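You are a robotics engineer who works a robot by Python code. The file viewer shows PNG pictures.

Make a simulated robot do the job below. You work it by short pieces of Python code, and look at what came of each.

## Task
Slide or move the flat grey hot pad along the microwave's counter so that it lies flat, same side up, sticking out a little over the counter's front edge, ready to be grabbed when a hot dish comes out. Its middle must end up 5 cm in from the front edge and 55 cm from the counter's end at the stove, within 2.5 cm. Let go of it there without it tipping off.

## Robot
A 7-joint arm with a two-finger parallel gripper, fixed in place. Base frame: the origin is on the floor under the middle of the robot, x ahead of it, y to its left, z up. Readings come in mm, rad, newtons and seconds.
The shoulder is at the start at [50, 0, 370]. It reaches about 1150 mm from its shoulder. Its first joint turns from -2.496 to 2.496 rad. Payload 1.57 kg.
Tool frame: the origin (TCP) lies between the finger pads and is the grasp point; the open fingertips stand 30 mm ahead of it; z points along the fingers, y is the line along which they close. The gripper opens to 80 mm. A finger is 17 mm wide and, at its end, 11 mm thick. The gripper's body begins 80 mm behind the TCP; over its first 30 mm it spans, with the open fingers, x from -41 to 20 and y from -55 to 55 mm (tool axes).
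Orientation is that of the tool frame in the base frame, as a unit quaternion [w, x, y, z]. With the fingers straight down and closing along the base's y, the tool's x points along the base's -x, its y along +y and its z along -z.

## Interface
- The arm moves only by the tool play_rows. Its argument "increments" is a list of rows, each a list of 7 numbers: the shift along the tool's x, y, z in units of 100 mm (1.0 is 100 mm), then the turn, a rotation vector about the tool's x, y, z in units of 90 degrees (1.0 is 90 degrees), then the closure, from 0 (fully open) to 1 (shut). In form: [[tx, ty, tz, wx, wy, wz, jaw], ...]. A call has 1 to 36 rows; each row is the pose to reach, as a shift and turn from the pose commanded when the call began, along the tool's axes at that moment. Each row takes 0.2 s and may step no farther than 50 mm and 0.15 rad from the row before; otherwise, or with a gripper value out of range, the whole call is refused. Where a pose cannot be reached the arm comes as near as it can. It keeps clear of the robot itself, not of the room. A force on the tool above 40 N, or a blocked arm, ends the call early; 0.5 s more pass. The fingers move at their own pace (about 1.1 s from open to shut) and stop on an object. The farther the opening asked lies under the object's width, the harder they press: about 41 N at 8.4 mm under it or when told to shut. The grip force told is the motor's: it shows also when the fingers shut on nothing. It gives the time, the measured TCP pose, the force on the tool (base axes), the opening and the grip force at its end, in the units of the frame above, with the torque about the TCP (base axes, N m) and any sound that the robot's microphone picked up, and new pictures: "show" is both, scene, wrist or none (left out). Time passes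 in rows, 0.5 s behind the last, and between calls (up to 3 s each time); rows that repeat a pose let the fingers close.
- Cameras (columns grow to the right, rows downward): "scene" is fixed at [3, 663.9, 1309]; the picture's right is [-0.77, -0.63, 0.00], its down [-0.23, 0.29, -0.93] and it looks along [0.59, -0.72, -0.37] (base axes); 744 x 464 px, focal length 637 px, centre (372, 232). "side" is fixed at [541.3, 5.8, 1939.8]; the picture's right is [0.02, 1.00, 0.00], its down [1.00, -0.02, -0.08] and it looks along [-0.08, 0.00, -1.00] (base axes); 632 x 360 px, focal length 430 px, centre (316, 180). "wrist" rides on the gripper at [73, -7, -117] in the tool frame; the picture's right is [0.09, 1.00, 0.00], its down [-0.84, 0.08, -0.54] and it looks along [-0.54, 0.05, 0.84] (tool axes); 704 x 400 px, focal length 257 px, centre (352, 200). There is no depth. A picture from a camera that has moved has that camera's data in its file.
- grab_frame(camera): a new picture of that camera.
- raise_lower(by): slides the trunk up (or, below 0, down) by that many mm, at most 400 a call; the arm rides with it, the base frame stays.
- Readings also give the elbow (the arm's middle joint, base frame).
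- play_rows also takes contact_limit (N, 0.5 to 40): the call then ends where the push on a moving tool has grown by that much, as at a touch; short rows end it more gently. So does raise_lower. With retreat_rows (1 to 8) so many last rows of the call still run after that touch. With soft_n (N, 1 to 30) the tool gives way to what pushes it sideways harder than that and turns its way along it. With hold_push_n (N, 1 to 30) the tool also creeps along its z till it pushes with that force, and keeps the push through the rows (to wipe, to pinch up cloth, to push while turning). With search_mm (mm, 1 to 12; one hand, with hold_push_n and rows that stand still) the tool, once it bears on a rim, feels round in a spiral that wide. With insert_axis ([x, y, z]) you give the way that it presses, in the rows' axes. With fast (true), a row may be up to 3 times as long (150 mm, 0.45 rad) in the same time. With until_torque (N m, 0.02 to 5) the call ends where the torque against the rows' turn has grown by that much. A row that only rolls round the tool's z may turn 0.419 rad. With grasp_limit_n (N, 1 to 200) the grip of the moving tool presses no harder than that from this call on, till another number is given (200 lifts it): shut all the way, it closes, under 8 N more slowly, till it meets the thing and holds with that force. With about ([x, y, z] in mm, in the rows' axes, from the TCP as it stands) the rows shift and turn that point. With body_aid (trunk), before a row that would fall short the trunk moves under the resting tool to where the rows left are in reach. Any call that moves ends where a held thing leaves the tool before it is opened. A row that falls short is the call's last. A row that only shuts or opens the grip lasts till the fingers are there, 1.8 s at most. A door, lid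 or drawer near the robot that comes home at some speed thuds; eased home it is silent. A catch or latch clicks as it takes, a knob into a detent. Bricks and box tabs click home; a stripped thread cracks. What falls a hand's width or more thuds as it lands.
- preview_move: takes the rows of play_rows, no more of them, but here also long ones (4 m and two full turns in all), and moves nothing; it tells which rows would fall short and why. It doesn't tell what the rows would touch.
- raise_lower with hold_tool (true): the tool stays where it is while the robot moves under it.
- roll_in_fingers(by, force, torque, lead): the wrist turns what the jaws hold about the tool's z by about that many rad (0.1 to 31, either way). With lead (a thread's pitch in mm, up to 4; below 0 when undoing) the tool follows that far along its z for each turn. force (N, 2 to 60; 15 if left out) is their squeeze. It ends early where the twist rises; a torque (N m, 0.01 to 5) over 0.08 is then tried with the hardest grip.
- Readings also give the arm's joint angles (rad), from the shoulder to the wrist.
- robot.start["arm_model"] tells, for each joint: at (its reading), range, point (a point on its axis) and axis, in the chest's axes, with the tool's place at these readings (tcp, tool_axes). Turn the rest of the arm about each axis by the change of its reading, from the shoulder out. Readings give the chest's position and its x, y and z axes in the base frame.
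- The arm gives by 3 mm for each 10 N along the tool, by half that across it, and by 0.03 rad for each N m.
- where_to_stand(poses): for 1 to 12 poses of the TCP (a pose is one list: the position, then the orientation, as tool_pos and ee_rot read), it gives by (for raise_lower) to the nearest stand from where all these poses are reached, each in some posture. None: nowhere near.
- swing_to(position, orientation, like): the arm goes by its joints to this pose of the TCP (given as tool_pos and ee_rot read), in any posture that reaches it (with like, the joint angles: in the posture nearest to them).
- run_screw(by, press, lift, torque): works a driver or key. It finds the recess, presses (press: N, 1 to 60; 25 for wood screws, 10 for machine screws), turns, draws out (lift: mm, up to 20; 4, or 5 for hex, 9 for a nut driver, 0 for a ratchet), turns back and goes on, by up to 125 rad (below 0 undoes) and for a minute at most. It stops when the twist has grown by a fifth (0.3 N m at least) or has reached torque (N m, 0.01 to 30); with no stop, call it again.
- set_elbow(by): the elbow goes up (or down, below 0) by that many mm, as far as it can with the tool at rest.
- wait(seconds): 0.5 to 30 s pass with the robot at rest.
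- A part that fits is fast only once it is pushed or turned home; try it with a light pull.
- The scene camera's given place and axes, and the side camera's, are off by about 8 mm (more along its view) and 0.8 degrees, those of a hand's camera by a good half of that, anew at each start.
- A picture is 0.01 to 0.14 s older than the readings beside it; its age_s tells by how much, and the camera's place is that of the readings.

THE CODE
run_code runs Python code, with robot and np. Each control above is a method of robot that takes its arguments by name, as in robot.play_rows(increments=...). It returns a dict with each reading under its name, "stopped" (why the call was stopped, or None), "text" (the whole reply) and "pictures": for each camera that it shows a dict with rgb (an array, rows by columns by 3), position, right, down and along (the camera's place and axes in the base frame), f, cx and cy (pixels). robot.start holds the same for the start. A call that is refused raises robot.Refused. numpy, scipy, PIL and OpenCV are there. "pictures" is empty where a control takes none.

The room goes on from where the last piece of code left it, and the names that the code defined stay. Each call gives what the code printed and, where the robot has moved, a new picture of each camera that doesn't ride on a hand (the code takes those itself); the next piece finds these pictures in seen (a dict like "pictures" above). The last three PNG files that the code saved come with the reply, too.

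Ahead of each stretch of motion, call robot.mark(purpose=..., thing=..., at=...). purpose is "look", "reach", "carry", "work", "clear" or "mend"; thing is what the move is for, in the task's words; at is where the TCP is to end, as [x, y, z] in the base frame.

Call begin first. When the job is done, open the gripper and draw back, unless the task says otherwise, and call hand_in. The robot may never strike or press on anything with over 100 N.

Request:
begin()

```text
The code runs in /workdir/runs/start0.
time: 0.0
tool_pos: [396.4, 23.1, 735.8]
ee_rot: [0.0, -0.001, 1.0, -0.001]
ft_force: [-0.1, 0.5, 0.1]
torque: [-0.03, 0.01, 0.02]
width: 80.2
finger_force: 0.1
joint angles: [0.037, -0.012, -0.049, 0.318, 0.103, 0.637, -0.007]
elbow: [157.3, 23.6, 985.6]
trunk travel left (down, up): [-90.0, 120.0]
chest position: [1.0, 0.2, 454.5]
chest axes: [[1.0, 0.0, -0.0005], [0.0, 1.0, -0.0011], [0.0005, 0.0011, 1.0]]
at 0 s; pictures: scene, side
```

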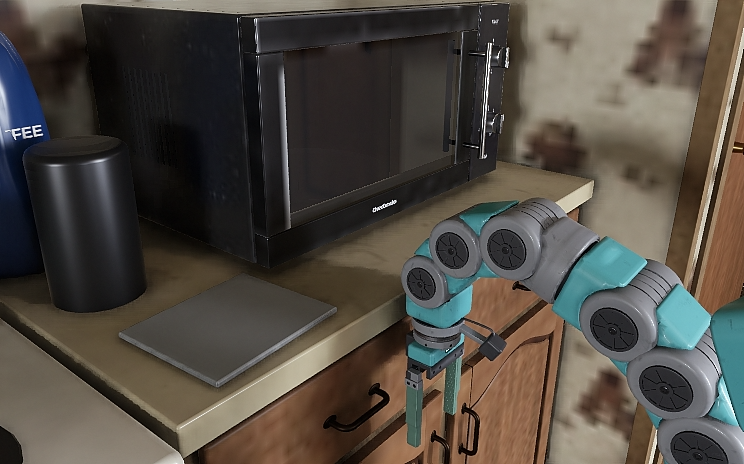

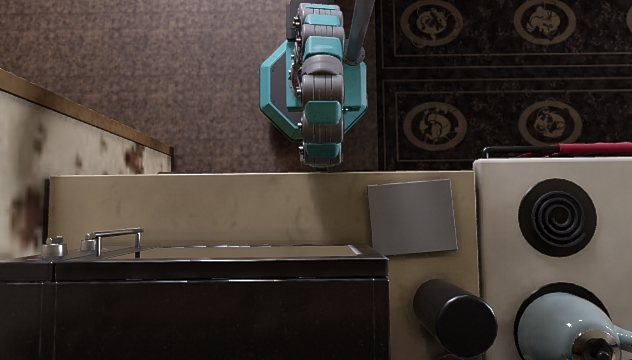

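```python
from PIL import Image
s=robot.start
print({k:v for k,v in s.items() if k not in('pictures',)})
P=s['pictures']
for k,p in P.items():
    print(k,{a:b for a,b in p.items() if a!='rgb'})
w=robot.grab_frame(camera='wrist')
print(w.keys())
W=w['pictures']['wrist']
print({a:b for a,b in W.items() if a!='rgb'})
Image.fromarray(W['rgb']).save('w.png')
Image.fromarray(P['scene']['rgb']).resize((1488,928),Image.LANCZOS).save('sc.png')
Image.fromarray(P['side']['rgb']).resize((1896,1080),Image.LANCZOS).save('si.png')
```

```text
{'stopped': None, 'text': 'time: 0.0\ntool_pos: [396.4, 23.1, 735.8]\nee_rot: [0.0, -0.001, 1.0, -0.001]\nft_force: [-0.1, 0.5, 0.1]\ntorque: [-0.03, 0.01, 0.02]\nwidth: 80.2\nfinger_force: 0.1\njoint angles: [0.037, -0.012, -0.049, 0.318, 0.103, 0.637, -0.007]\nelbow: [157.3, 23.6, 985.6]\ntrunk travel left (down, up): [-90.0, 120.0]\nchest position: [1.0, 0.2, 454.5]\nchest axes: [[1.0, 0.0, -0.0005], [0.0, 1.0, -0.0011], [0.0005, 0.0011, 1.0]]', 'time': 0.0, 'tool_pos': [396.4, 23.1, 735.8], 'ee_rot': [0.0, -0.001, 1.0, -0.001], 'ft_force': [-0.1, 0.5, 0.1], 'torque': [-0.03, 0.01, 0.02], 'width': 80.2, 'finger_force': 0.1, 'joint angles': [0.037, -0.012, -0.049, 0.318, 0.103, 0.637, -0.007], 'elbow': [157.3, 23.6, 985.6], 'trunk travel left (down, up)': [-90.0, 120.0], 'chest position': [1.0, 0.2, 454.5], 'chest axes': [[1.0, 0.0, -0.0005], [0.0, 1.0, -0.0011], [0.0005, 0.0011, 1.0]], 'arm_model': {'at': [0.03683, -0.01292, -0.04887, 0.31695, 0.10332, 0.63705, -0.0075], 'range': [[-2.46091, 2.46091], [-0.41888, 0.64577], [-0.62832, 0.62832], [-0.29671, 0.64577], [-2.86234, 2.86234], [-0.68068, 0.68068], [-3.00197, 3.00197]], 'point': [[49.8, -0.4, -84.7], [46.9, -0.6, 144.2], [41.4, 3.0, 287.9], [156.3, 22.0, 531.6], [224.1, 21.6, 555.7], [395.3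, 20.6, 497.9], [395.3, 20.6, 437.9]], 'axis': [[0.0005, 0.0011, -1.0], [0.1104, 2.998, 0.0033], [1.9971, -0.0736, 0.0788], [0.1619, 3.978, -0.3862], [0.9425, -0.0059, 0.3341], [0.0182, 2.9999, 0.0018], [0.0001, 0.0006, -1.0]], 'slides': [False, False, False, False, False, False, False], 'tcp': [395.4, 20.7, 282.9], 'tool_axes': [[-1.0, -0.0015, -0.0001], [-0.0015, 1.0, 0.0006], [0.0001, 0.0006, -1.0]]}}
scene {'position': array([   3. ,  663.9, 1309. ]), 'right': array([-0.7734, -0.634 ,  0.    ]), 'down': array([-0.2343,  0.2858, -0.9292]), 'along': array([ 0.5891, -0.7186, -0.3695]), 'f': 637.4, 'cx': 372.0, 'cy': 232.0, 'age_s': 0.12}
wrist {'position': array([321.8,  16.5, 855.2]), 'right': array([-9.240e-02,  9.957e-01, -9.000e-04]), 'down': array([0.8373, 0.0782, 0.541 ]), 'along': array([ 0.5387,  0.0493, -0.841 ]), 'f': 257.0, 'cx': 352.0, 'cy': 200.0, 'age_s': 0.033}
side {'position': array([ 541.3,    5.8, 1939.8]), 'right': array([0.0204, 0.9998, 0.    ]), 'down': array([ 0.9967, -0.0203, -0.078 ]), 'along': array([-0.078 ,  0.0016, -0.997 ]), 'f': 430.4, 'cx': 316.0, 'cy': 180.0, 'age_s': 0.097}
dict_keys(['stopped', 'text', 'taken', 'pictures'])
{'position': array([321.8,  16.5, 855.2]), 'right': array([-9.240e-02,  9.957e-01, -9.000e-04]), 'down': array([0.8373, 0.0782, 0.541 ]), 'along': array([ 0.5387,  0.0493, -0.841 ]), 'f': 257.0, 'cx': 352.0, 'cy': 200.0, 'age_s': 0.033}
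at 0 s; pictures: w.png, sc.png, si.png
```

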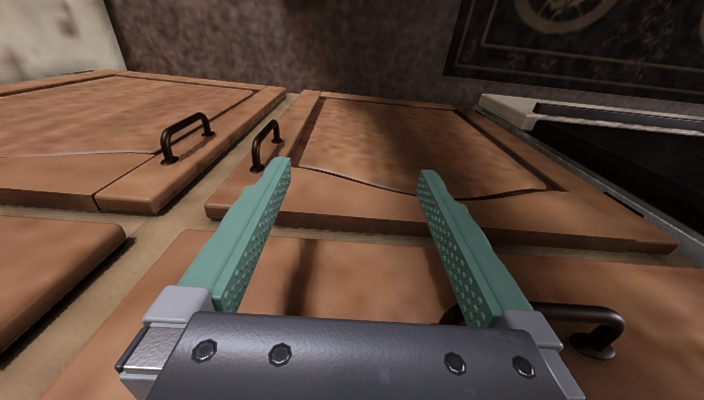

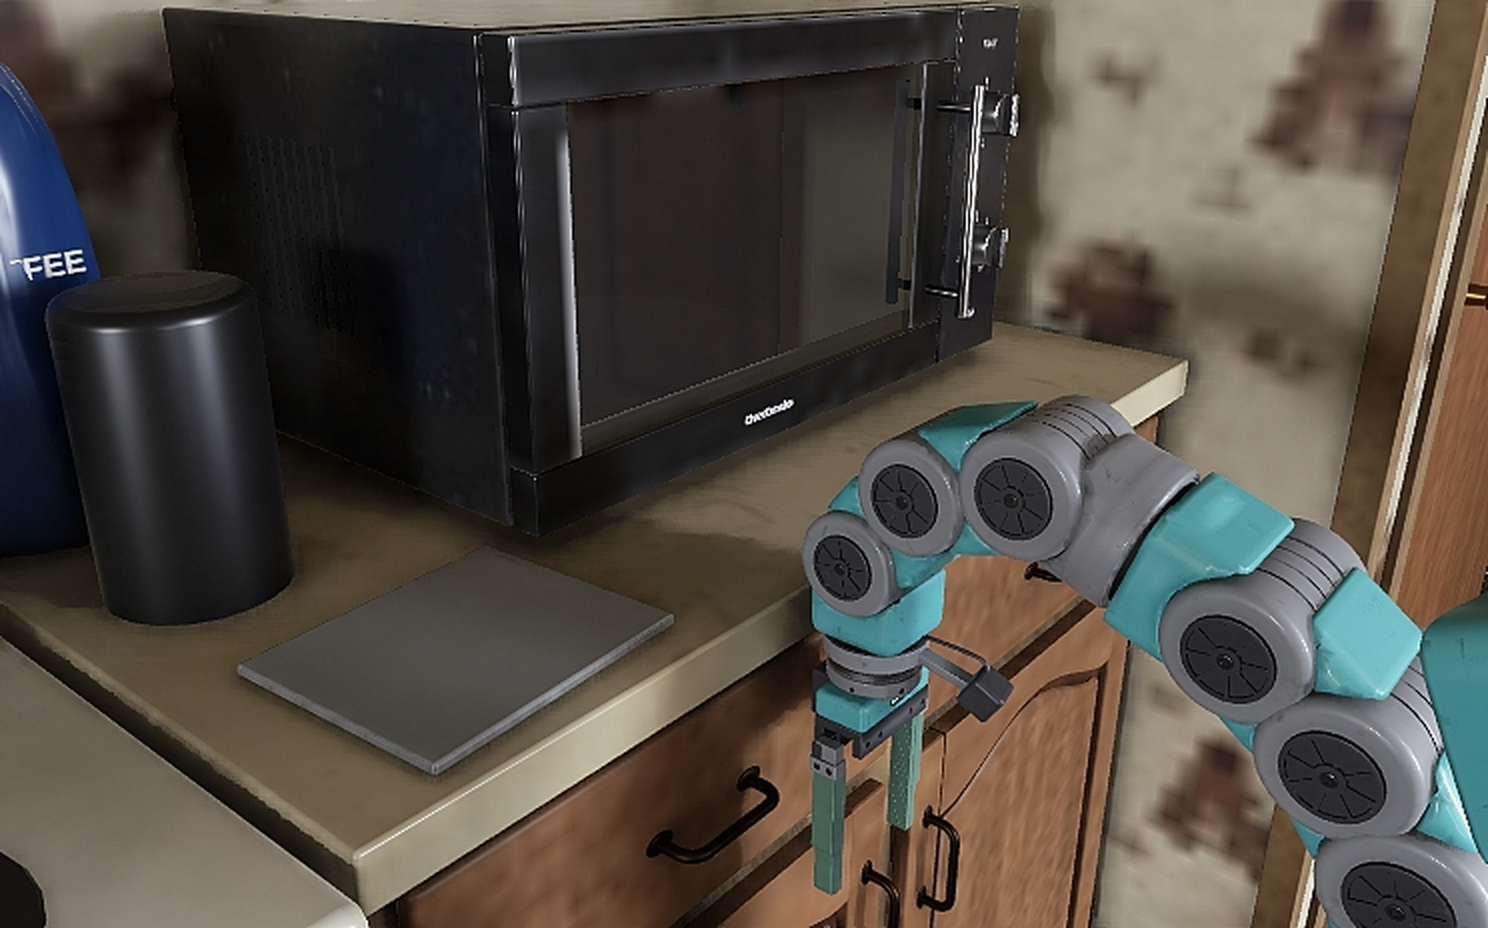

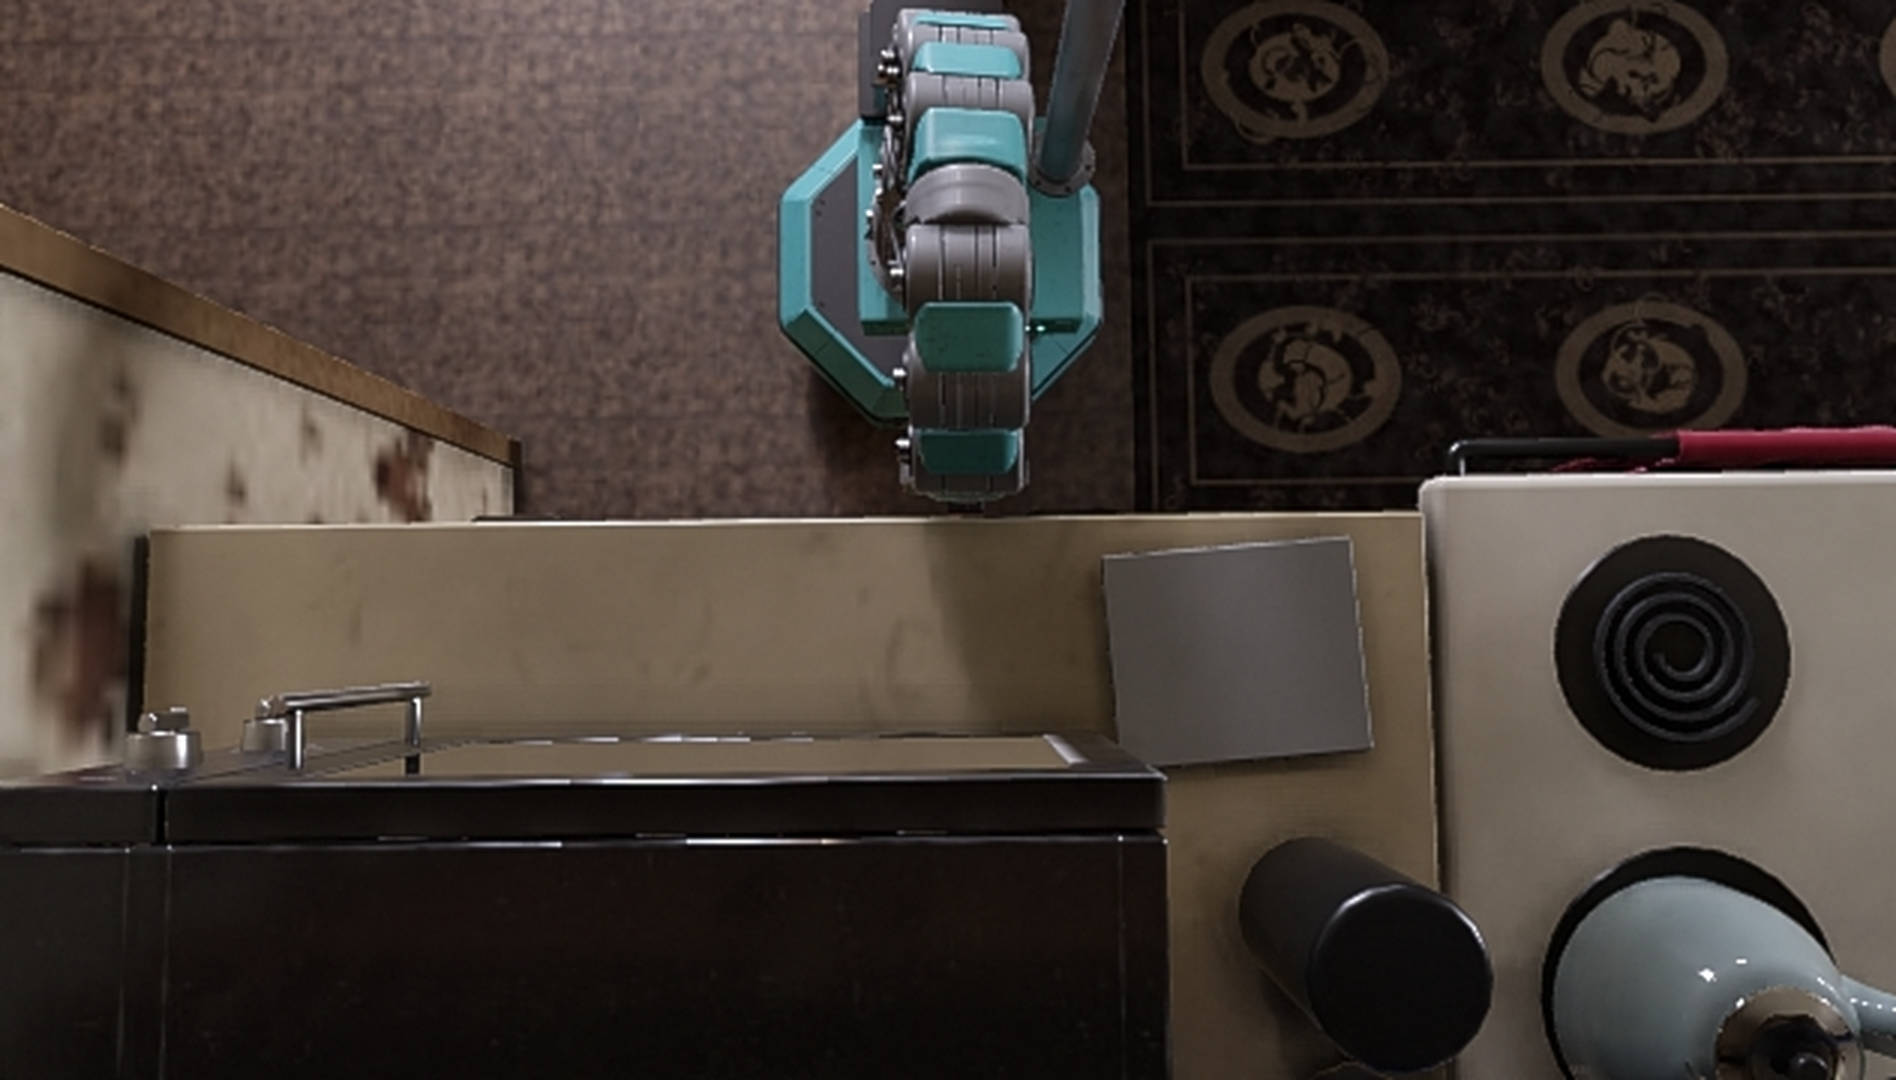

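```python
def ray(p,u,v):
    d=p['along']+p['right']*(u-p['cx'])/p['f']+p['down']*(v-p['cy'])/p['f']
    return np.array(p['position'],float),d/np.linalg.norm(d)
def tri(obs):
    A=np.zeros((3,3));b=np.zeros(3)
    rs=[ray(*o) for o in obs]
    for o,d in rs:
        M=np.eye(3)-np.outer(d,d);A+=M;b+=M@o
    x=np.linalg.solve(A,b)
    return x,[np.linalg.norm(np.cross(x-o,d)) for o,d in rs]
def onz(p,u,v,z):
    o,d=ray(p,u,v);return o+d*(z-o[2])/d[2]
def proj(p,x):
    r=np.array(x)-p['position'];z=r@p['along']
    return np.array([p['cx']+p['f']*(r@p['right'])/z,p['cy']+p['f']*(r@p['down'])/z])
np.set_printoptions(precision=1,suppress=True)
sc,si=P['scene'],P['side']
pts={'A':((238,668),(1372,747)),'C':((674,617),(1103,556)),'D':((434,763),(1350,537)),'cnear':((357,856),(1421,514)),'cfar':((1188,360),(150,529)),'mwtop':((513,36),(1163,774))}
for k,(a,b) in pts.items():
    print(k,*tri([(sc,a[0]/2,a[1]/2),(si,b[0]/3,b[1]/3)]))
def crop(p,box,k,name):
    im=Image.fromarray(p['rgb']).crop(box);im=im.resize((im.width*k,im.height*k),Image.BICUBIC);im.save(name)
crop(sc,(100,250,360,464),6,'a.png')
crop(si,(340,150,500,280),9,'b.png')
crop(sc,(380,290,520,460),7,'c.png')
for y in(-45,45): print(proj(sc,[396.4,23.1+y,705.8]))
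```

```text
A [636.1 343.6 921. ] [np.float64(9.315826512195612), np.float64(9.315826512195658)]
C [482.9 135.2 921.2] [np.float64(8.26644078433491), np.float64(8.266440784334954)]
D [471.1 331.7 922.4] [np.float64(8.260708619542381), np.float64(8.26070861954241)]
cnear [452.5 393.  911.1] [np.float64(7.987362187517348), np.float64(7.9873621875172915)]
cfar [ 446.9 -619.4  921.1] [np.float64(7.8233292869367075), np.float64(7.8233292869367785)]
mwtop [ 617.4  121.7 1263.4] [np.float64(7.757006836309777), np.float64(7.7570068363098)]
[459.8 415.2]
[425.1 447.2]
at 0 s; pictures: a.png, b.png, c.png
```

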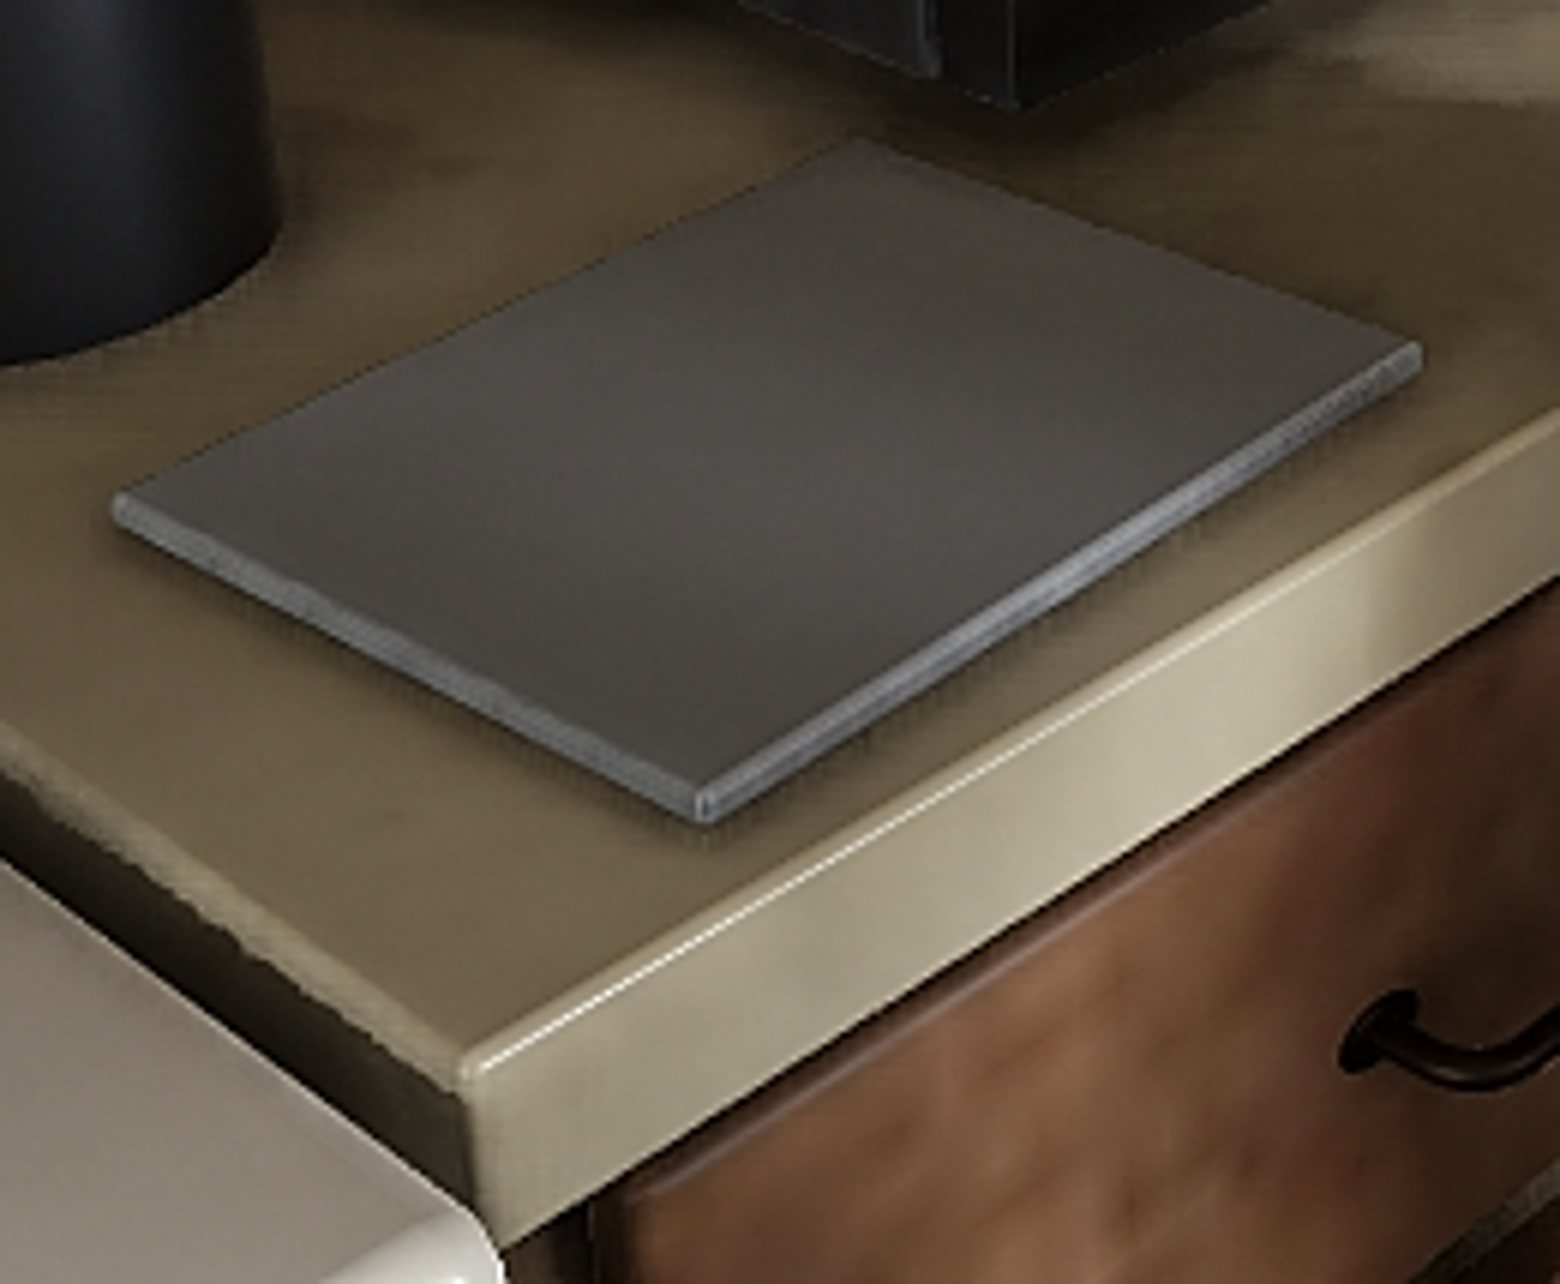

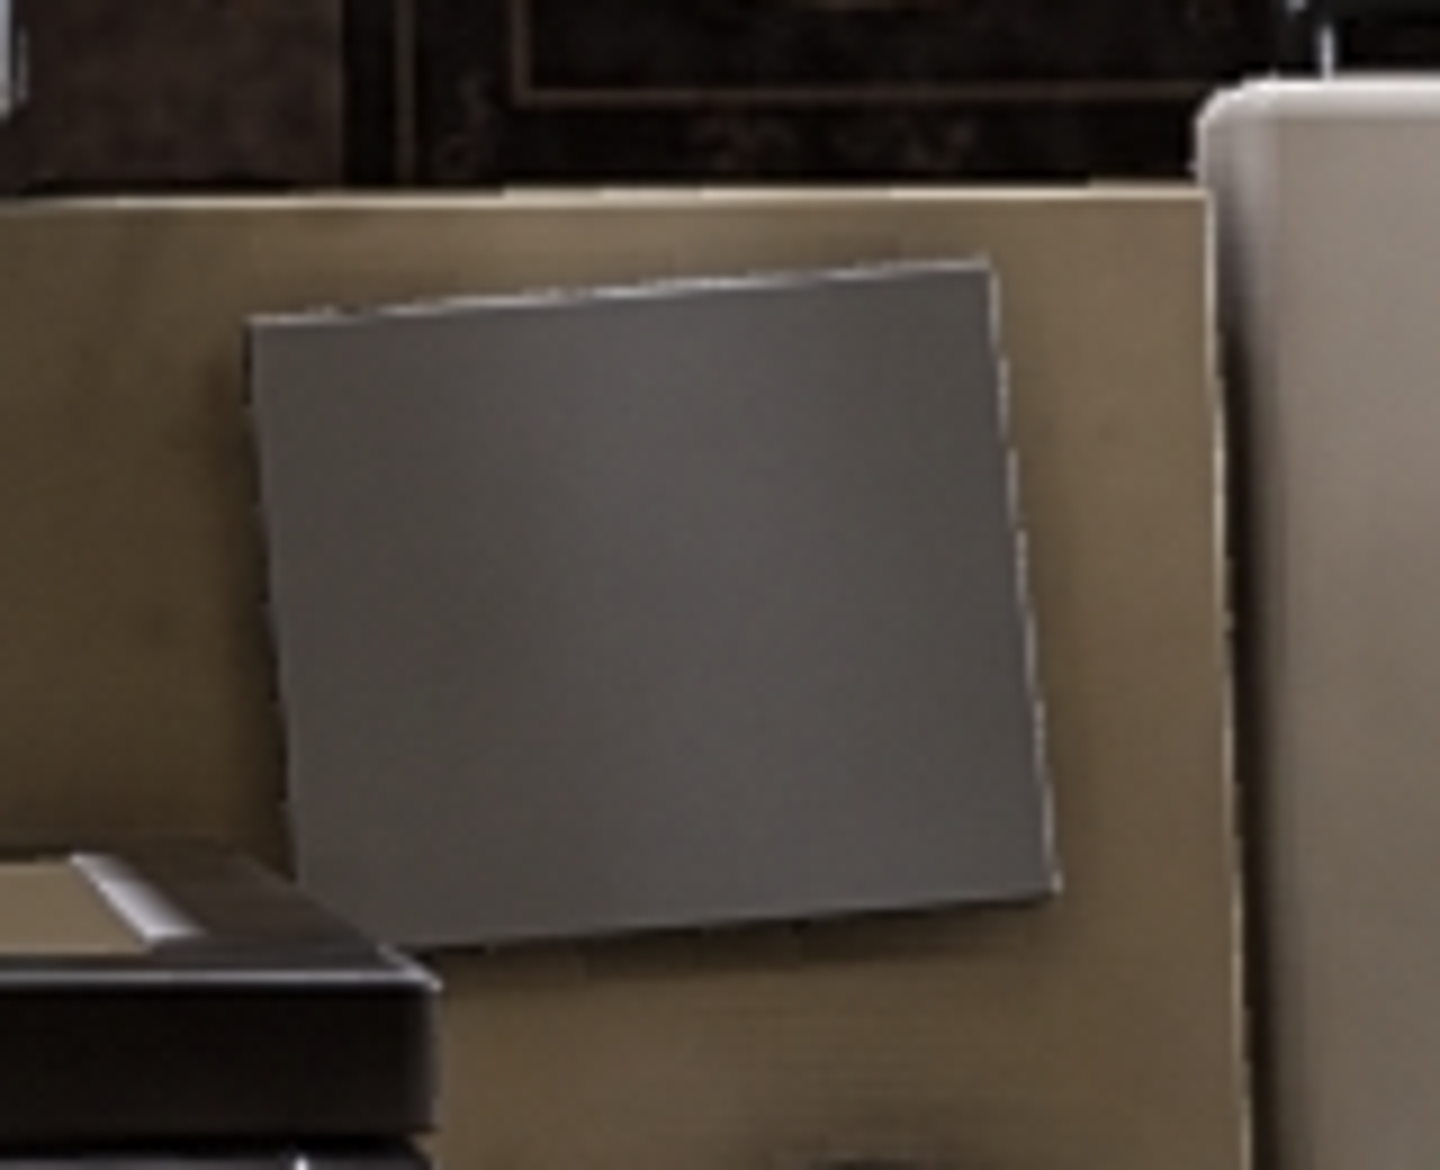

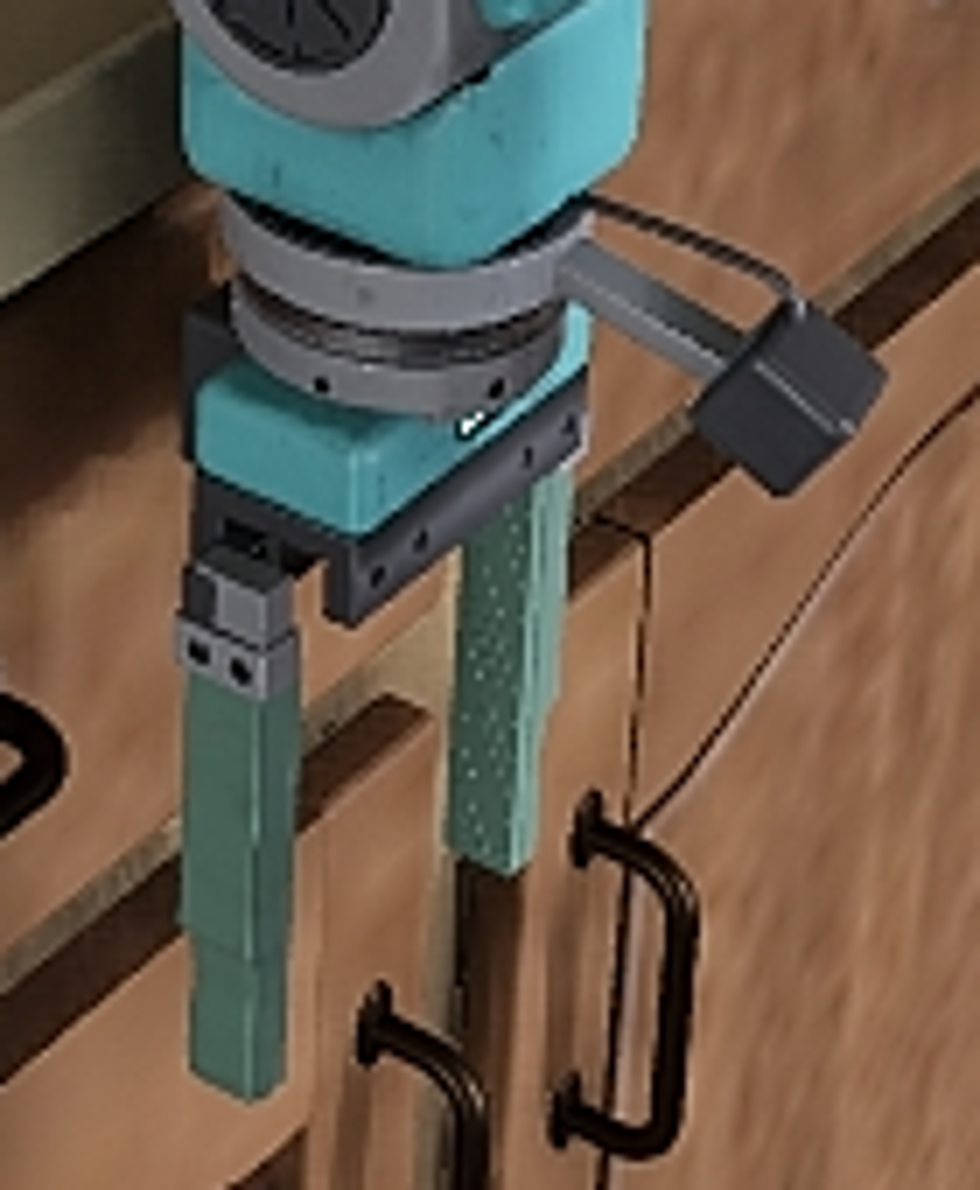

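```python
from scipy.spatial.transform import Rotation as R
from scipy.optimize import least_squares
def adj(p,e):
    q=dict(p);Rm=R.from_rotvec(e[3:6]).as_matrix()
    q['position']=np.array(p['position'])+e[:3]
    for k in('right','down','along'):q[k]=Rm@p[k]
    return q
def a2(u,v):return np.array([100+u/6,250+v/6])
def b2(u,v):return np.array([340+u/9,150+v/9])
def model(x):
    zc,xe,ye,yf,th,px,py,pa,L,D,t=x[12:23]
    ex=np.array([np.cos(th),np.sin(th),0]);ey=np.array([-np.sin(th),np.cos(th),0])
    cn=np.array([xe,ye,zc]);cf=cn+ey*(yf-ye)
    ux=np.array([np.cos(pa),np.sin(pa),0]);uy=np.array([-np.sin(pa),np.cos(pa),0]);c=np.array([px,py,zc+t])
    return dict(cn=cn,cf=cf,A=c+ux*D/2+uy*L/2,B=c+ux*D/2-uy*L/2,C=c-ux*D/2-uy*L/2,D=c-ux*D/2+uy*L/2,ex=ex,ey=ey,t=t)
def res(x):
    s1=adj(sc,x[:6]);s2=adj(si,x[6:12]);m=model(x);r=[]
    for e in(x[:6],x[6:12]): r+=list(e[:3]/6)+list(e[3:]/0.009)
    for k,uv in dict(A=a2(113,495),B=a2(858,136),C=a2(1422,343),D=a2(704,795),cn=a2(466,1070),cf=np.array([594,180])).items(): r+=list((proj(s1,m[k])-uv)/0.7)
    r+=list((proj(s1,m['D']-[0,0,m['t']])-a2(704,829))/0.7)
    for k,uv in dict(A=b2(1060,892),C=b2(247,318),D=b2(993,256),cn=b2(1212,185),cf=np.array([50,176.2])).items(): r+=list((proj(s2,m[k])-uv)/0.7)
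    r+=list((proj(s1,[396.4,23.1+45.5,705.8])-[413.9,444.3])/1)+list((proj(s1,[396.4,23.1-45.5,705.8])-[449.7,412.1])/1)
    mt=x[23:26];mb=np.array([x[23],x[24],x[26]])
    r+=list((proj(s1,mt)-[256.5,18])/1)+list((proj(s2,mt)-b2(438,975))/1)+list((proj(s1,mb)-a2(1014,108))/1)+list((proj(s2,mb)-b2(225,850))/1.5)
    r+=[(proj(s2,[396.4,23.1,950])[0]-323)/1.5]
    return np.array(r)
x0=np.r_[np.zeros(12),915,450,393,-619,0,559,239,0.06,197,165,7,617,122,1263,935]
f=least_squares(res,x0,x_scale=np.r_[[1,1,1,.001,.001,.001]*2,1,1,1,1,.001,1,1,.001,1,1,1,1,1,1,1])
np.set_printoptions(precision=3,suppress=True)
print(f.x[:12]);print(f.x[12:]);print(f.fun)
print(np.sqrt(np.diag(np.linalg.inv(f.jac.T@f.jac)))[12:])
X=f.x
q=[0,0,1,0]
print(robot.where_to_stand(poses=[[550,240,990]+q,[550,240,945]+q,[495,200,945]+q,[495,-157,945]+q,[495,-157,1010]+q,[390,23,990]+q]))
```

```text
[-0.41  -6.816 -1.087 -0.001  0.012 -0.007  1.701 -0.854  3.642  0.001
 -0.001  0.001]
[ 910.096  447.153  391.732 -632.924   -0.005  557.243  234.99     0.063
  198.286  167.206    7.152  616.562  118.741 1256.795  925.812]
[-0.068 -1.136 -0.181 -0.061  1.326 -0.757  0.284 -0.142  0.607  0.113
 -0.158  0.101 -0.172 -0.249  0.237  0.133  0.005 -0.128 -0.256  0.214
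 -0.051 -0.485 -0.074  0.366  0.555  0.427 -0.072 -0.017  0.353  0.413
 -0.181  0.519  0.511 -0.632 -0.128 -0.005  0.079  0.011 -0.086 -0.147
 -0.823  0.035 -0.127  0.057  0.689 -0.067 -0.217 -0.583 -0.583]
[2.915 3.626 2.641 6.695 0.005 3.578 2.902 0.006 1.488 1.528 0.911 3.318
 3.1   3.061 3.08 ]
{'stopped': None, 'text': 'by: None', 'by': None, 'pictures': {}}
at 0 s; pictures: scene, side
```

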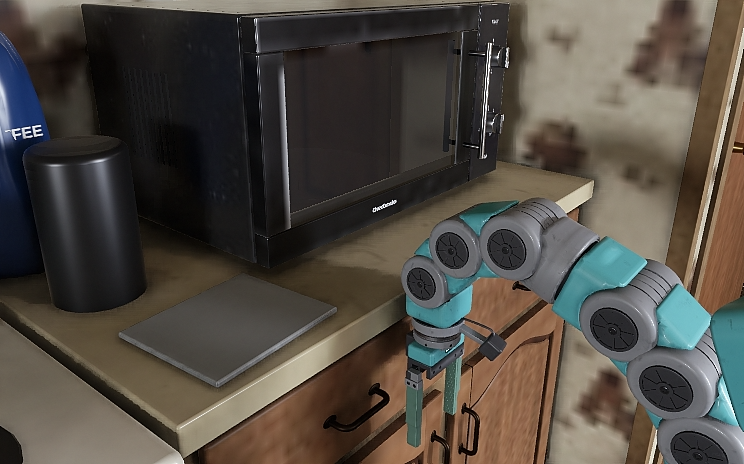

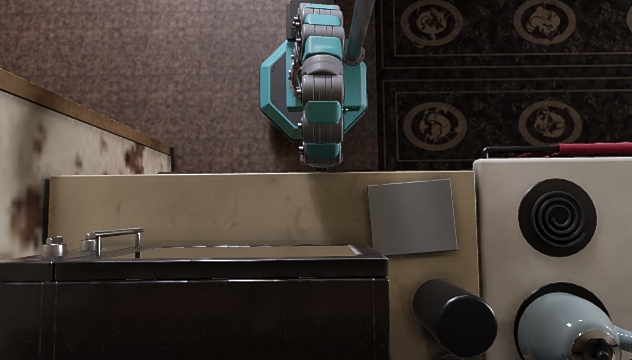

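```python
R0=R.from_quat([0,1,0,0])
def ori(tilt,yaw=0,roll=0):
    return R.from_euler('z',yaw,degrees=True)*R.from_euler('y',-tilt,degrees=True)*R0*R.from_euler('z',roll,degrees=True)
def qq(r):
    x,y,z,w=r.as_quat();return [float(w),float(x),float(y),float(z)]
def pose_tip(tip,r):
    p=np.array(tip,float)-r.apply([0,0,30]);return [float(v) for v in p]+qq(r)
print(ori(30).as_matrix())
for tilt in(0,10,20,30,40,50):
    out=[]
    for tip in([550,235,960],[550,235,917],[495,200,917],[495,0,917],[495,-158,917],[480,-158,980],[400,60,960]):
        out.append(robot.where_to_stand(poses=[pose_tip(tip,ori(tilt))])['by'])
    print(tilt,out)
```

```text
[[-0.866  0.     0.5  ]
 [ 0.     1.     0.   ]
 [-0.5    0.    -0.866]]
0 [None, None, None, None, None, None, None]
10 [None, None, None, None, None, None, None]
20 [None, None, 100.0, 100.0, 100.0, None, 100.0]
30 [100.0, 100.0, 100.0, 100.0, 100.0, 100.0, 100.0]
40 [100.0, 100.0, 100.0, 100.0, 100.0, 100.0, 100.0]
50 [100.0, 100.0, 100.0, 0.0, 100.0, 100.0, 100.0]
at 0 s; pictures: scene, side
```

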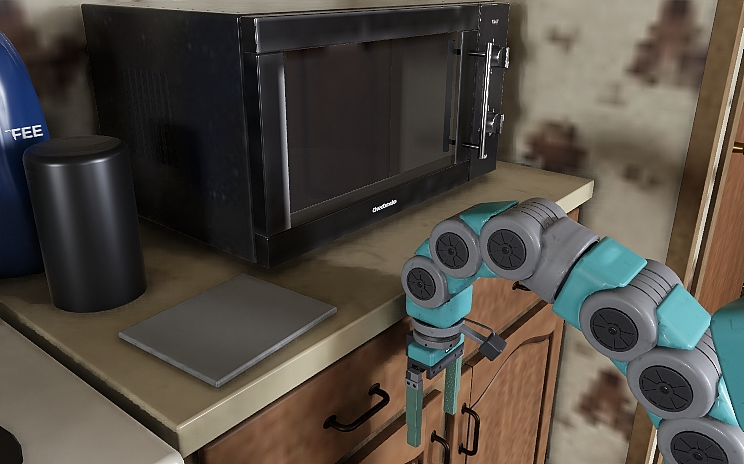

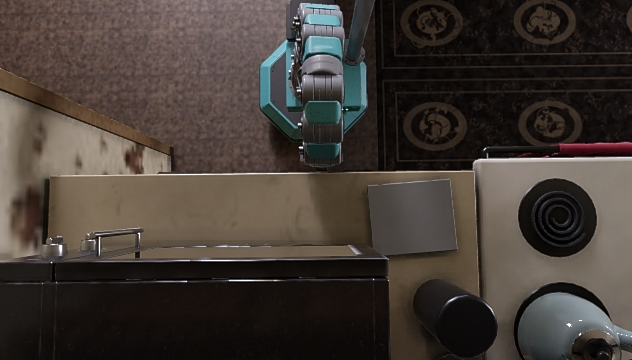

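```python
from scipy.spatial.transform import Slerp
def rot_of(r):
    w,x,y,z=r['ee_rot'];return R.from_quat([x,y,z,w])
def mkrows(p0,r0,poses,jaw=0):
    rows=[]
    for p,r in poses:
        t=r0.inv().apply(np.array(p)-p0)/100;w=(r0.inv()*r).as_rotvec()/(np.pi/2)
        rows.append([float(v) for v in np.r_[t,w,jaw]])
    return rows
EDGE=np.array([8.5,0,30.])   # lowest edge of the leaning fingertips
def tcp_of(e,r):return np.array(e,float)-r.apply(EDGE)
p0=np.array(s['tool_pos']);r0=rot_of(s)
for T in(30,35,40):
    way=[([392,70,865],ori(T,2)),([470,150,862],ori(T,3)),([557,235,840],ori(T,3.6)),([557,235,817],ori(T,3.6)),([515,228,817],ori(T,2)),([502,180,817],ori(T,0)),([499,0,817],ori(T,0)),([496,-158,817],ori(T,0)),([480,-158,870],ori(T,0)),([400,-158,900],ori(T,0))]
    print(T,robot.preview_move(increments=mkrows(p0,r0,[(tcp_of(e,r),r) for e,r in way]))['text'])
S1=adj(sc,X[:6]);S2=adj(si,X[6:12])
print('drawer handle foot',tri([(S1,328,423),(W,592,345)]))
```

```text
30 every row is in reach
35 every row is in reach
40 every row is in reach
drawer handle foot (array([461.415, 171.669, 773.35 ]), [np.float64(0.7569598404268212), np.float64(0.7569598404268776)])
at 0 s; pictures: scene, side
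```

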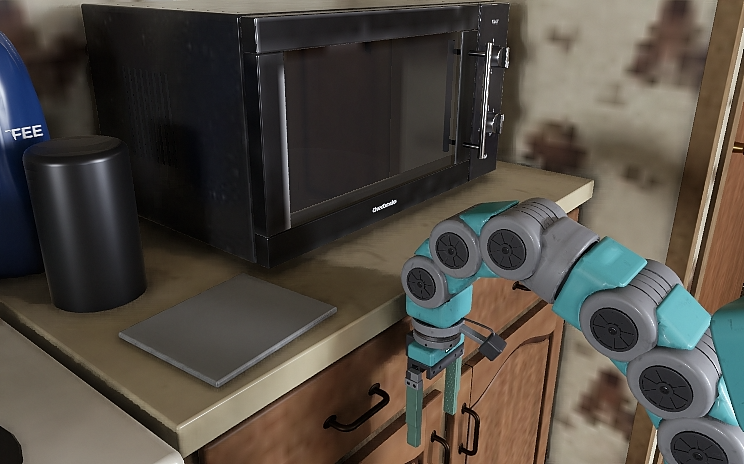

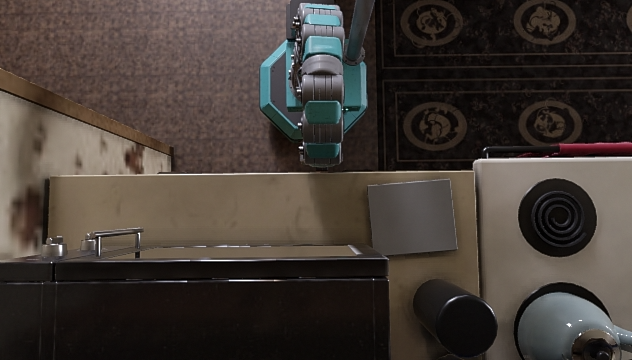

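```python
T=33
def ease(n):
    t=np.arange(1,n+1)/n;return t*t*(3-2*t)
e0=p0+r0.apply(EDGE);e1=np.array([402,90,858.]);r1=ori(T,3.6)
sl=Slerp([0,1],R.concatenate([r0,r1]))
poses=[(tcp_of(e0+(e1-e0)*u,sl(u)),sl(u)) for u in ease(10)]
rows=mkrows(p0,r0,poses)
pv=robot.preview_move(increments=rows)['text'];print(pv)
if pv.startswith('every'):
    robot.mark(purpose='reach',thing='hot pad',at=[float(v) for v in tcp_of([557,235,917],r1)])
    r=robot.play_rows(increments=rows);print(r['text'])
    if not r['stopped']:
        r=robot.raise_lower(by=100);print(r['text'])
    W1=robot.grab_frame(camera='wrist')['pictures']['wrist'];Image.fromarray(W1['rgb']).resize((1408,800),Image.BICUBIC).save('w.png')
```

```text
every row is in reach
time: 3.6
tool_pos: [392.8, 87.1, 889.9]
ee_rot: [0.284, -0.03, 0.958, 0.009]
ft_force: [0.6, 0.0, 0.6]
torque: [-0.01, 0.01, -0.01]
width: 80.2
finger_force: 0.1
joint angles: [-0.208, -0.08, -0.049, 0.279, 0.016, 0.565, 0.155]
elbow: [44.1, 28.4, 1007.5]
joints allow a turn about the tool's z of: [0.0, -3.665]
trunk travel left (down, up): [-90.0, 120.0]
chest position: [0.7, 0.2, 454.3]
chest axes: [[1.0, 0.0, 0.0003], [0.0, 1.0, -0.0012], [-0.0003, 0.0012, 1.0]]
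time: 5.3
tool_pos: [392.7, 85.9, 990.8]
ee_rot: [0.284, -0.03, 0.958, 0.01]
ft_force: [0.2, 0.0, -0.6]
torque: [-0.04, -0.02, -0.03]
width: 80.2
finger_force: 0.1
joint angles: [-0.213, -0.082, -0.047, 0.281, 0.01, 0.564, 0.159]
elbow: [41.7, 25.8, 1107.0]
trunk travel left (down, up): [-190.0, 20.0]
chest position: [0.1, 0.4, 554.8]
chest axes: [[1.0, 0.0, 0.0003], [0.0, 1.0, -0.0012], [-0.0003, 0.0012, 1.0]]
at 5 s; pictures: scene, side, w.png
```

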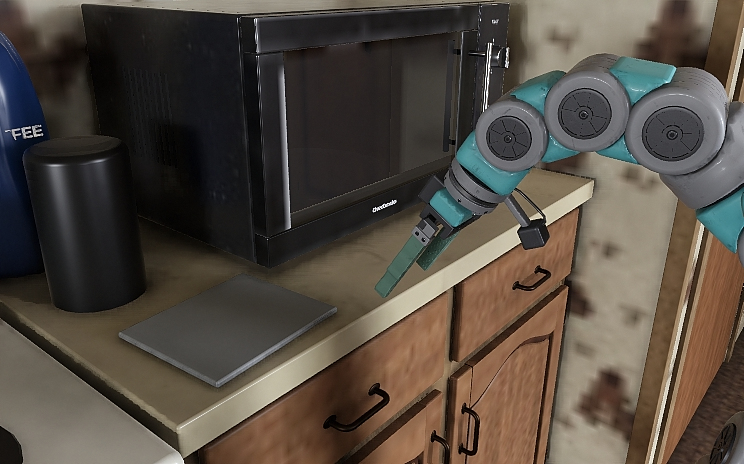

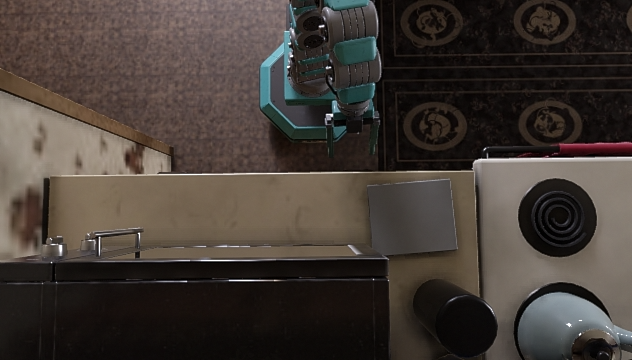

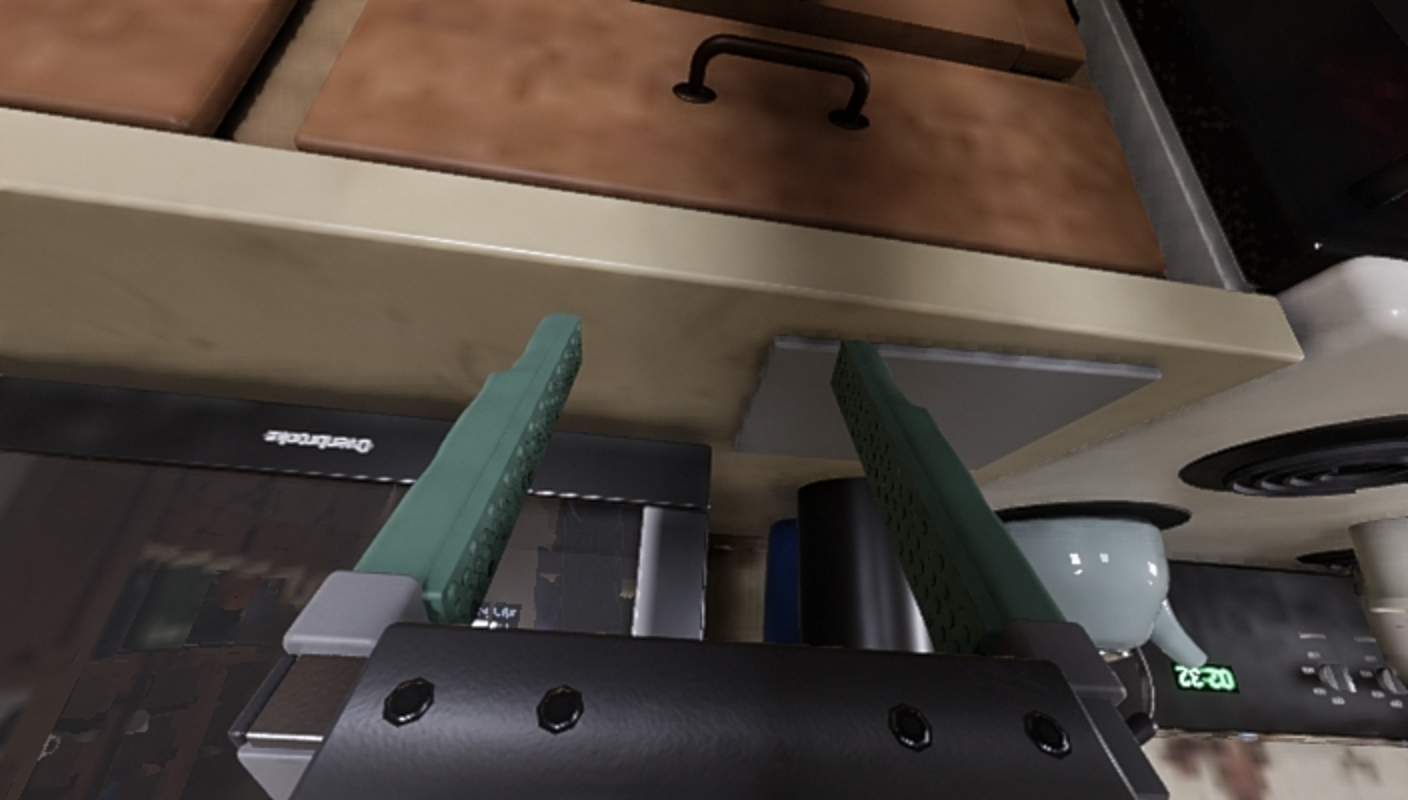

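```python
m=model(X)
for k in('A','B','C','D','cn'):print(k,m[k],2*proj(W1,m[k]))
pc=np.array(r['tool_pos']);rc=rot_of(r)
for y in(-45.5,45.5):
    print(proj(S1,pc+rc.apply([0,y,30])),proj(S2,pc+rc.apply([-8.5,y,30])))
crop(seen['scene'],(360,210,480,310),9,'a.png');crop(seen['side'],(310,100,400,190),10,'b.png')
```

```text
A [634.427 339.208 917.249] [974.966 468.637]
B [646.932 141.317 917.249] [731.058 450.668]
C [480.059 130.771 917.249] [773.571 342.736]
D [467.553 328.663 917.249] [1157.075  375.147]
cn [447.153 391.732 910.096] [1305.412  357.762]
[423.405 264.2  ] [330.772 158.143]
[382.976 290.634] [370.573 154.861]
at 5 s; pictures: a.png, b.png
```

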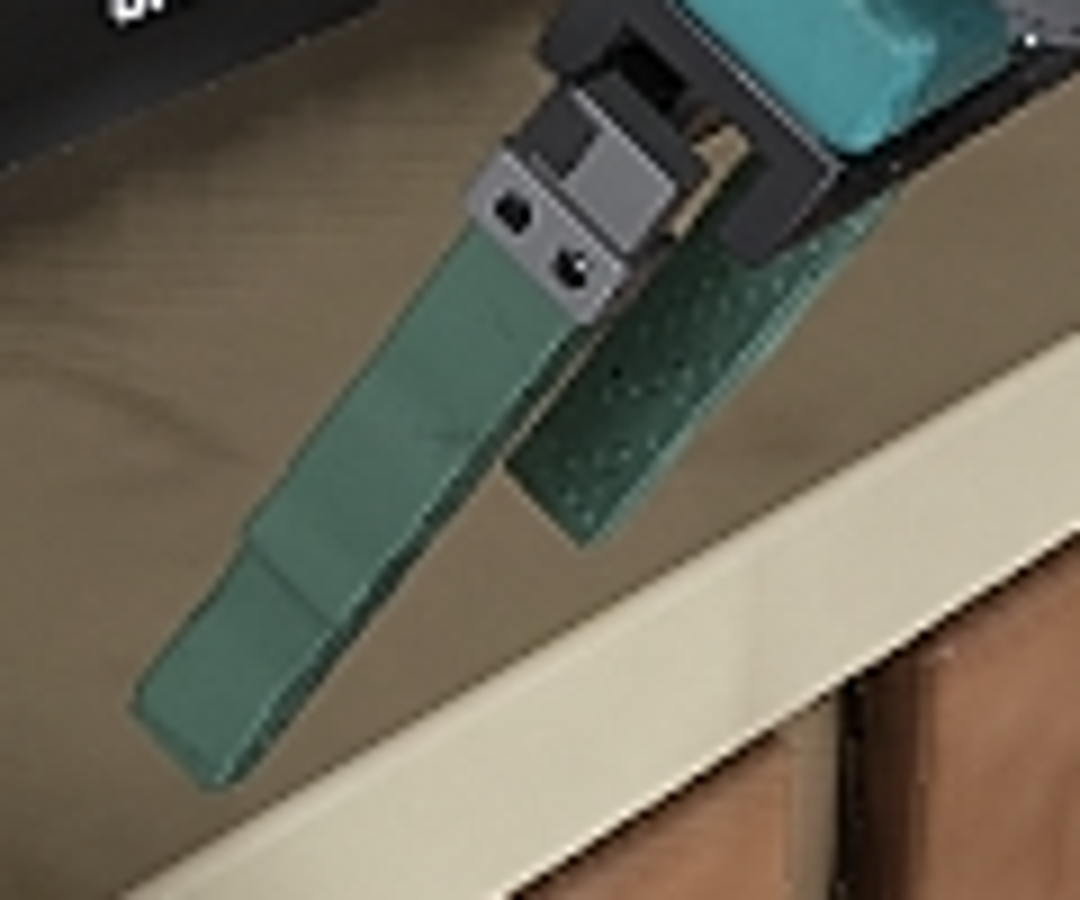

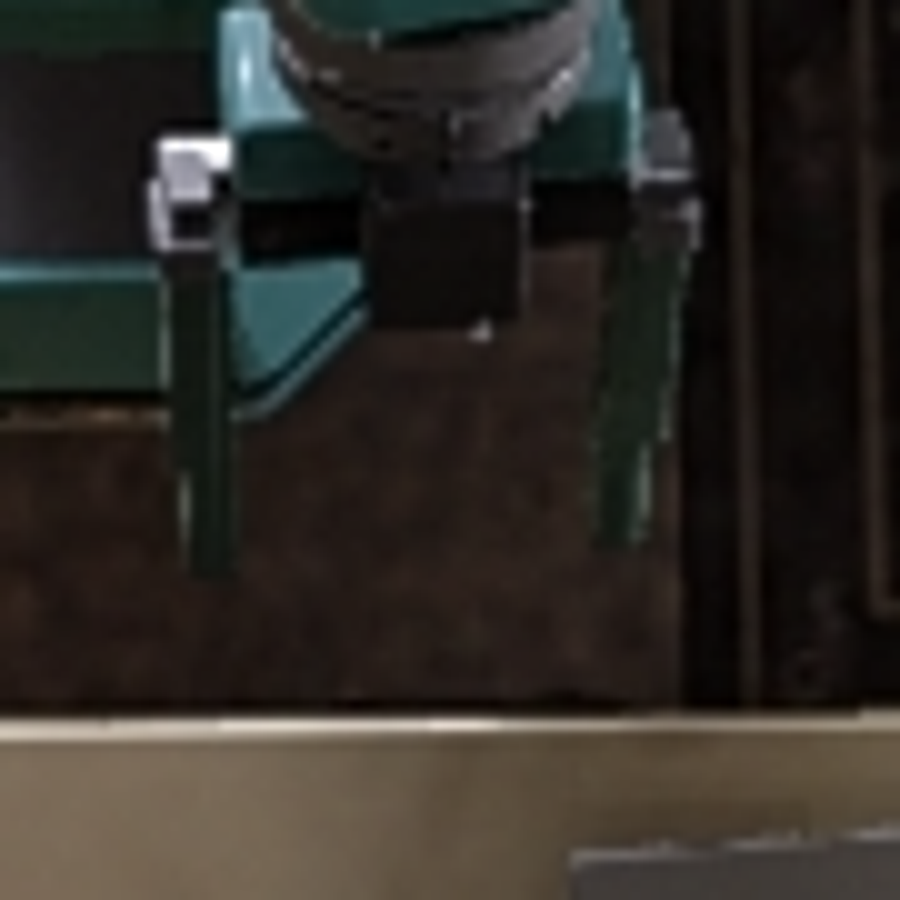

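```python
pcmd=tcp_of(e1+[0,0,100],r1);rcmd=r1
ea=e1+[0,0,100];eb=np.array([557,235,930.])
poses=[]
for u in ease(10):
    e=ea+(eb-ea)*u;e[2]=ea[2]+(eb[2]-ea[2])*u**3
    poses.append((tcp_of(e,r1),r1))
rows=mkrows(pcmd,rcmd,poses)
pv=robot.preview_move(increments=rows)['text'];print(pv)
if pv.startswith('every'):
    robot.mark(purpose='reach',thing='hot pad',at=[float(v) for v in tcp_of([557,235,917],r1)])
    r=robot.play_rows(increments=rows);print(r['text'])
    pcmd=poses[-1][0]
    if not r['stopped']:
        poses=[(pcmd-[0,0,d],r1) for d in np.arange(2,23,2)]
        r=robot.play_rows(increments=mkrows(pcmd,rcmd,poses),contact_limit=3,show='wrist');print(r['text'])
        W2=r['pictures']['wrist'];Image.fromarray(W2['rgb']).resize((1408,800),Image.BICUBIC).save('w.png')
        print('edge',np.array(r['tool_pos'])+rot_of(r).apply(EDGE))
```

```text
every row is in reach
time: 8.4
tool_pos: [547.7, 232.6, 964.2]
ee_rot: [0.283, -0.03, 0.959, 0.009]
ft_force: [0.3, -0.7, -0.2]
torque: [-0.02, 0.01, -0.01]
width: 80.2
finger_force: 0.1
joint angles: [-0.234, 0.091, -0.134, 0.14, 0.091, 0.581, 0.36]
elbow: [212.8, 123.4, 1079.5]
joints allow a turn about the tool's z of: [2.618, -3.316]
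trunk travel left (down, up): [-190.0, 20.0]
chest position: [0.2, 1.0, 555.2]
chest axes: [[1.0, 0.0, -0.0009], [0.0, 1.0, -0.0019], [0.0009, 0.0019, 1.0]]
time: 10.8
tool_pos: [547.1, 233.3, 947.5]
ee_rot: [0.283, -0.03, 0.959, 0.008]
ft_force: [-0.7, -0.6, 0.2]
torque: [0.0, -0.01, -0.02]
width: 80.2
finger_force: 0.1
joint angles: [-0.241, 0.079, -0.14, 0.169, 0.099, 0.553, 0.36]
elbow: [203.7, 126.3, 1075.8]
joints allow a turn about the tool's z of: [2.618, -3.491]
trunk travel left (down, up): [-190.0, 20.0]
chest position: [0.2, 1.0, 555.1]
chest axes: [[1.0, 0.0, -0.0009], [0.0, 1.0, -0.002], [0.0009, 0.002, 1.0]]
stopped in row 9: the force on the tool changed by as much as was asked; the commanded pose now lies on the row's line, as far along as the tool got
edge [556.233 233.819 917.691]
at 11 s; pictures: scene, side, w.png
```

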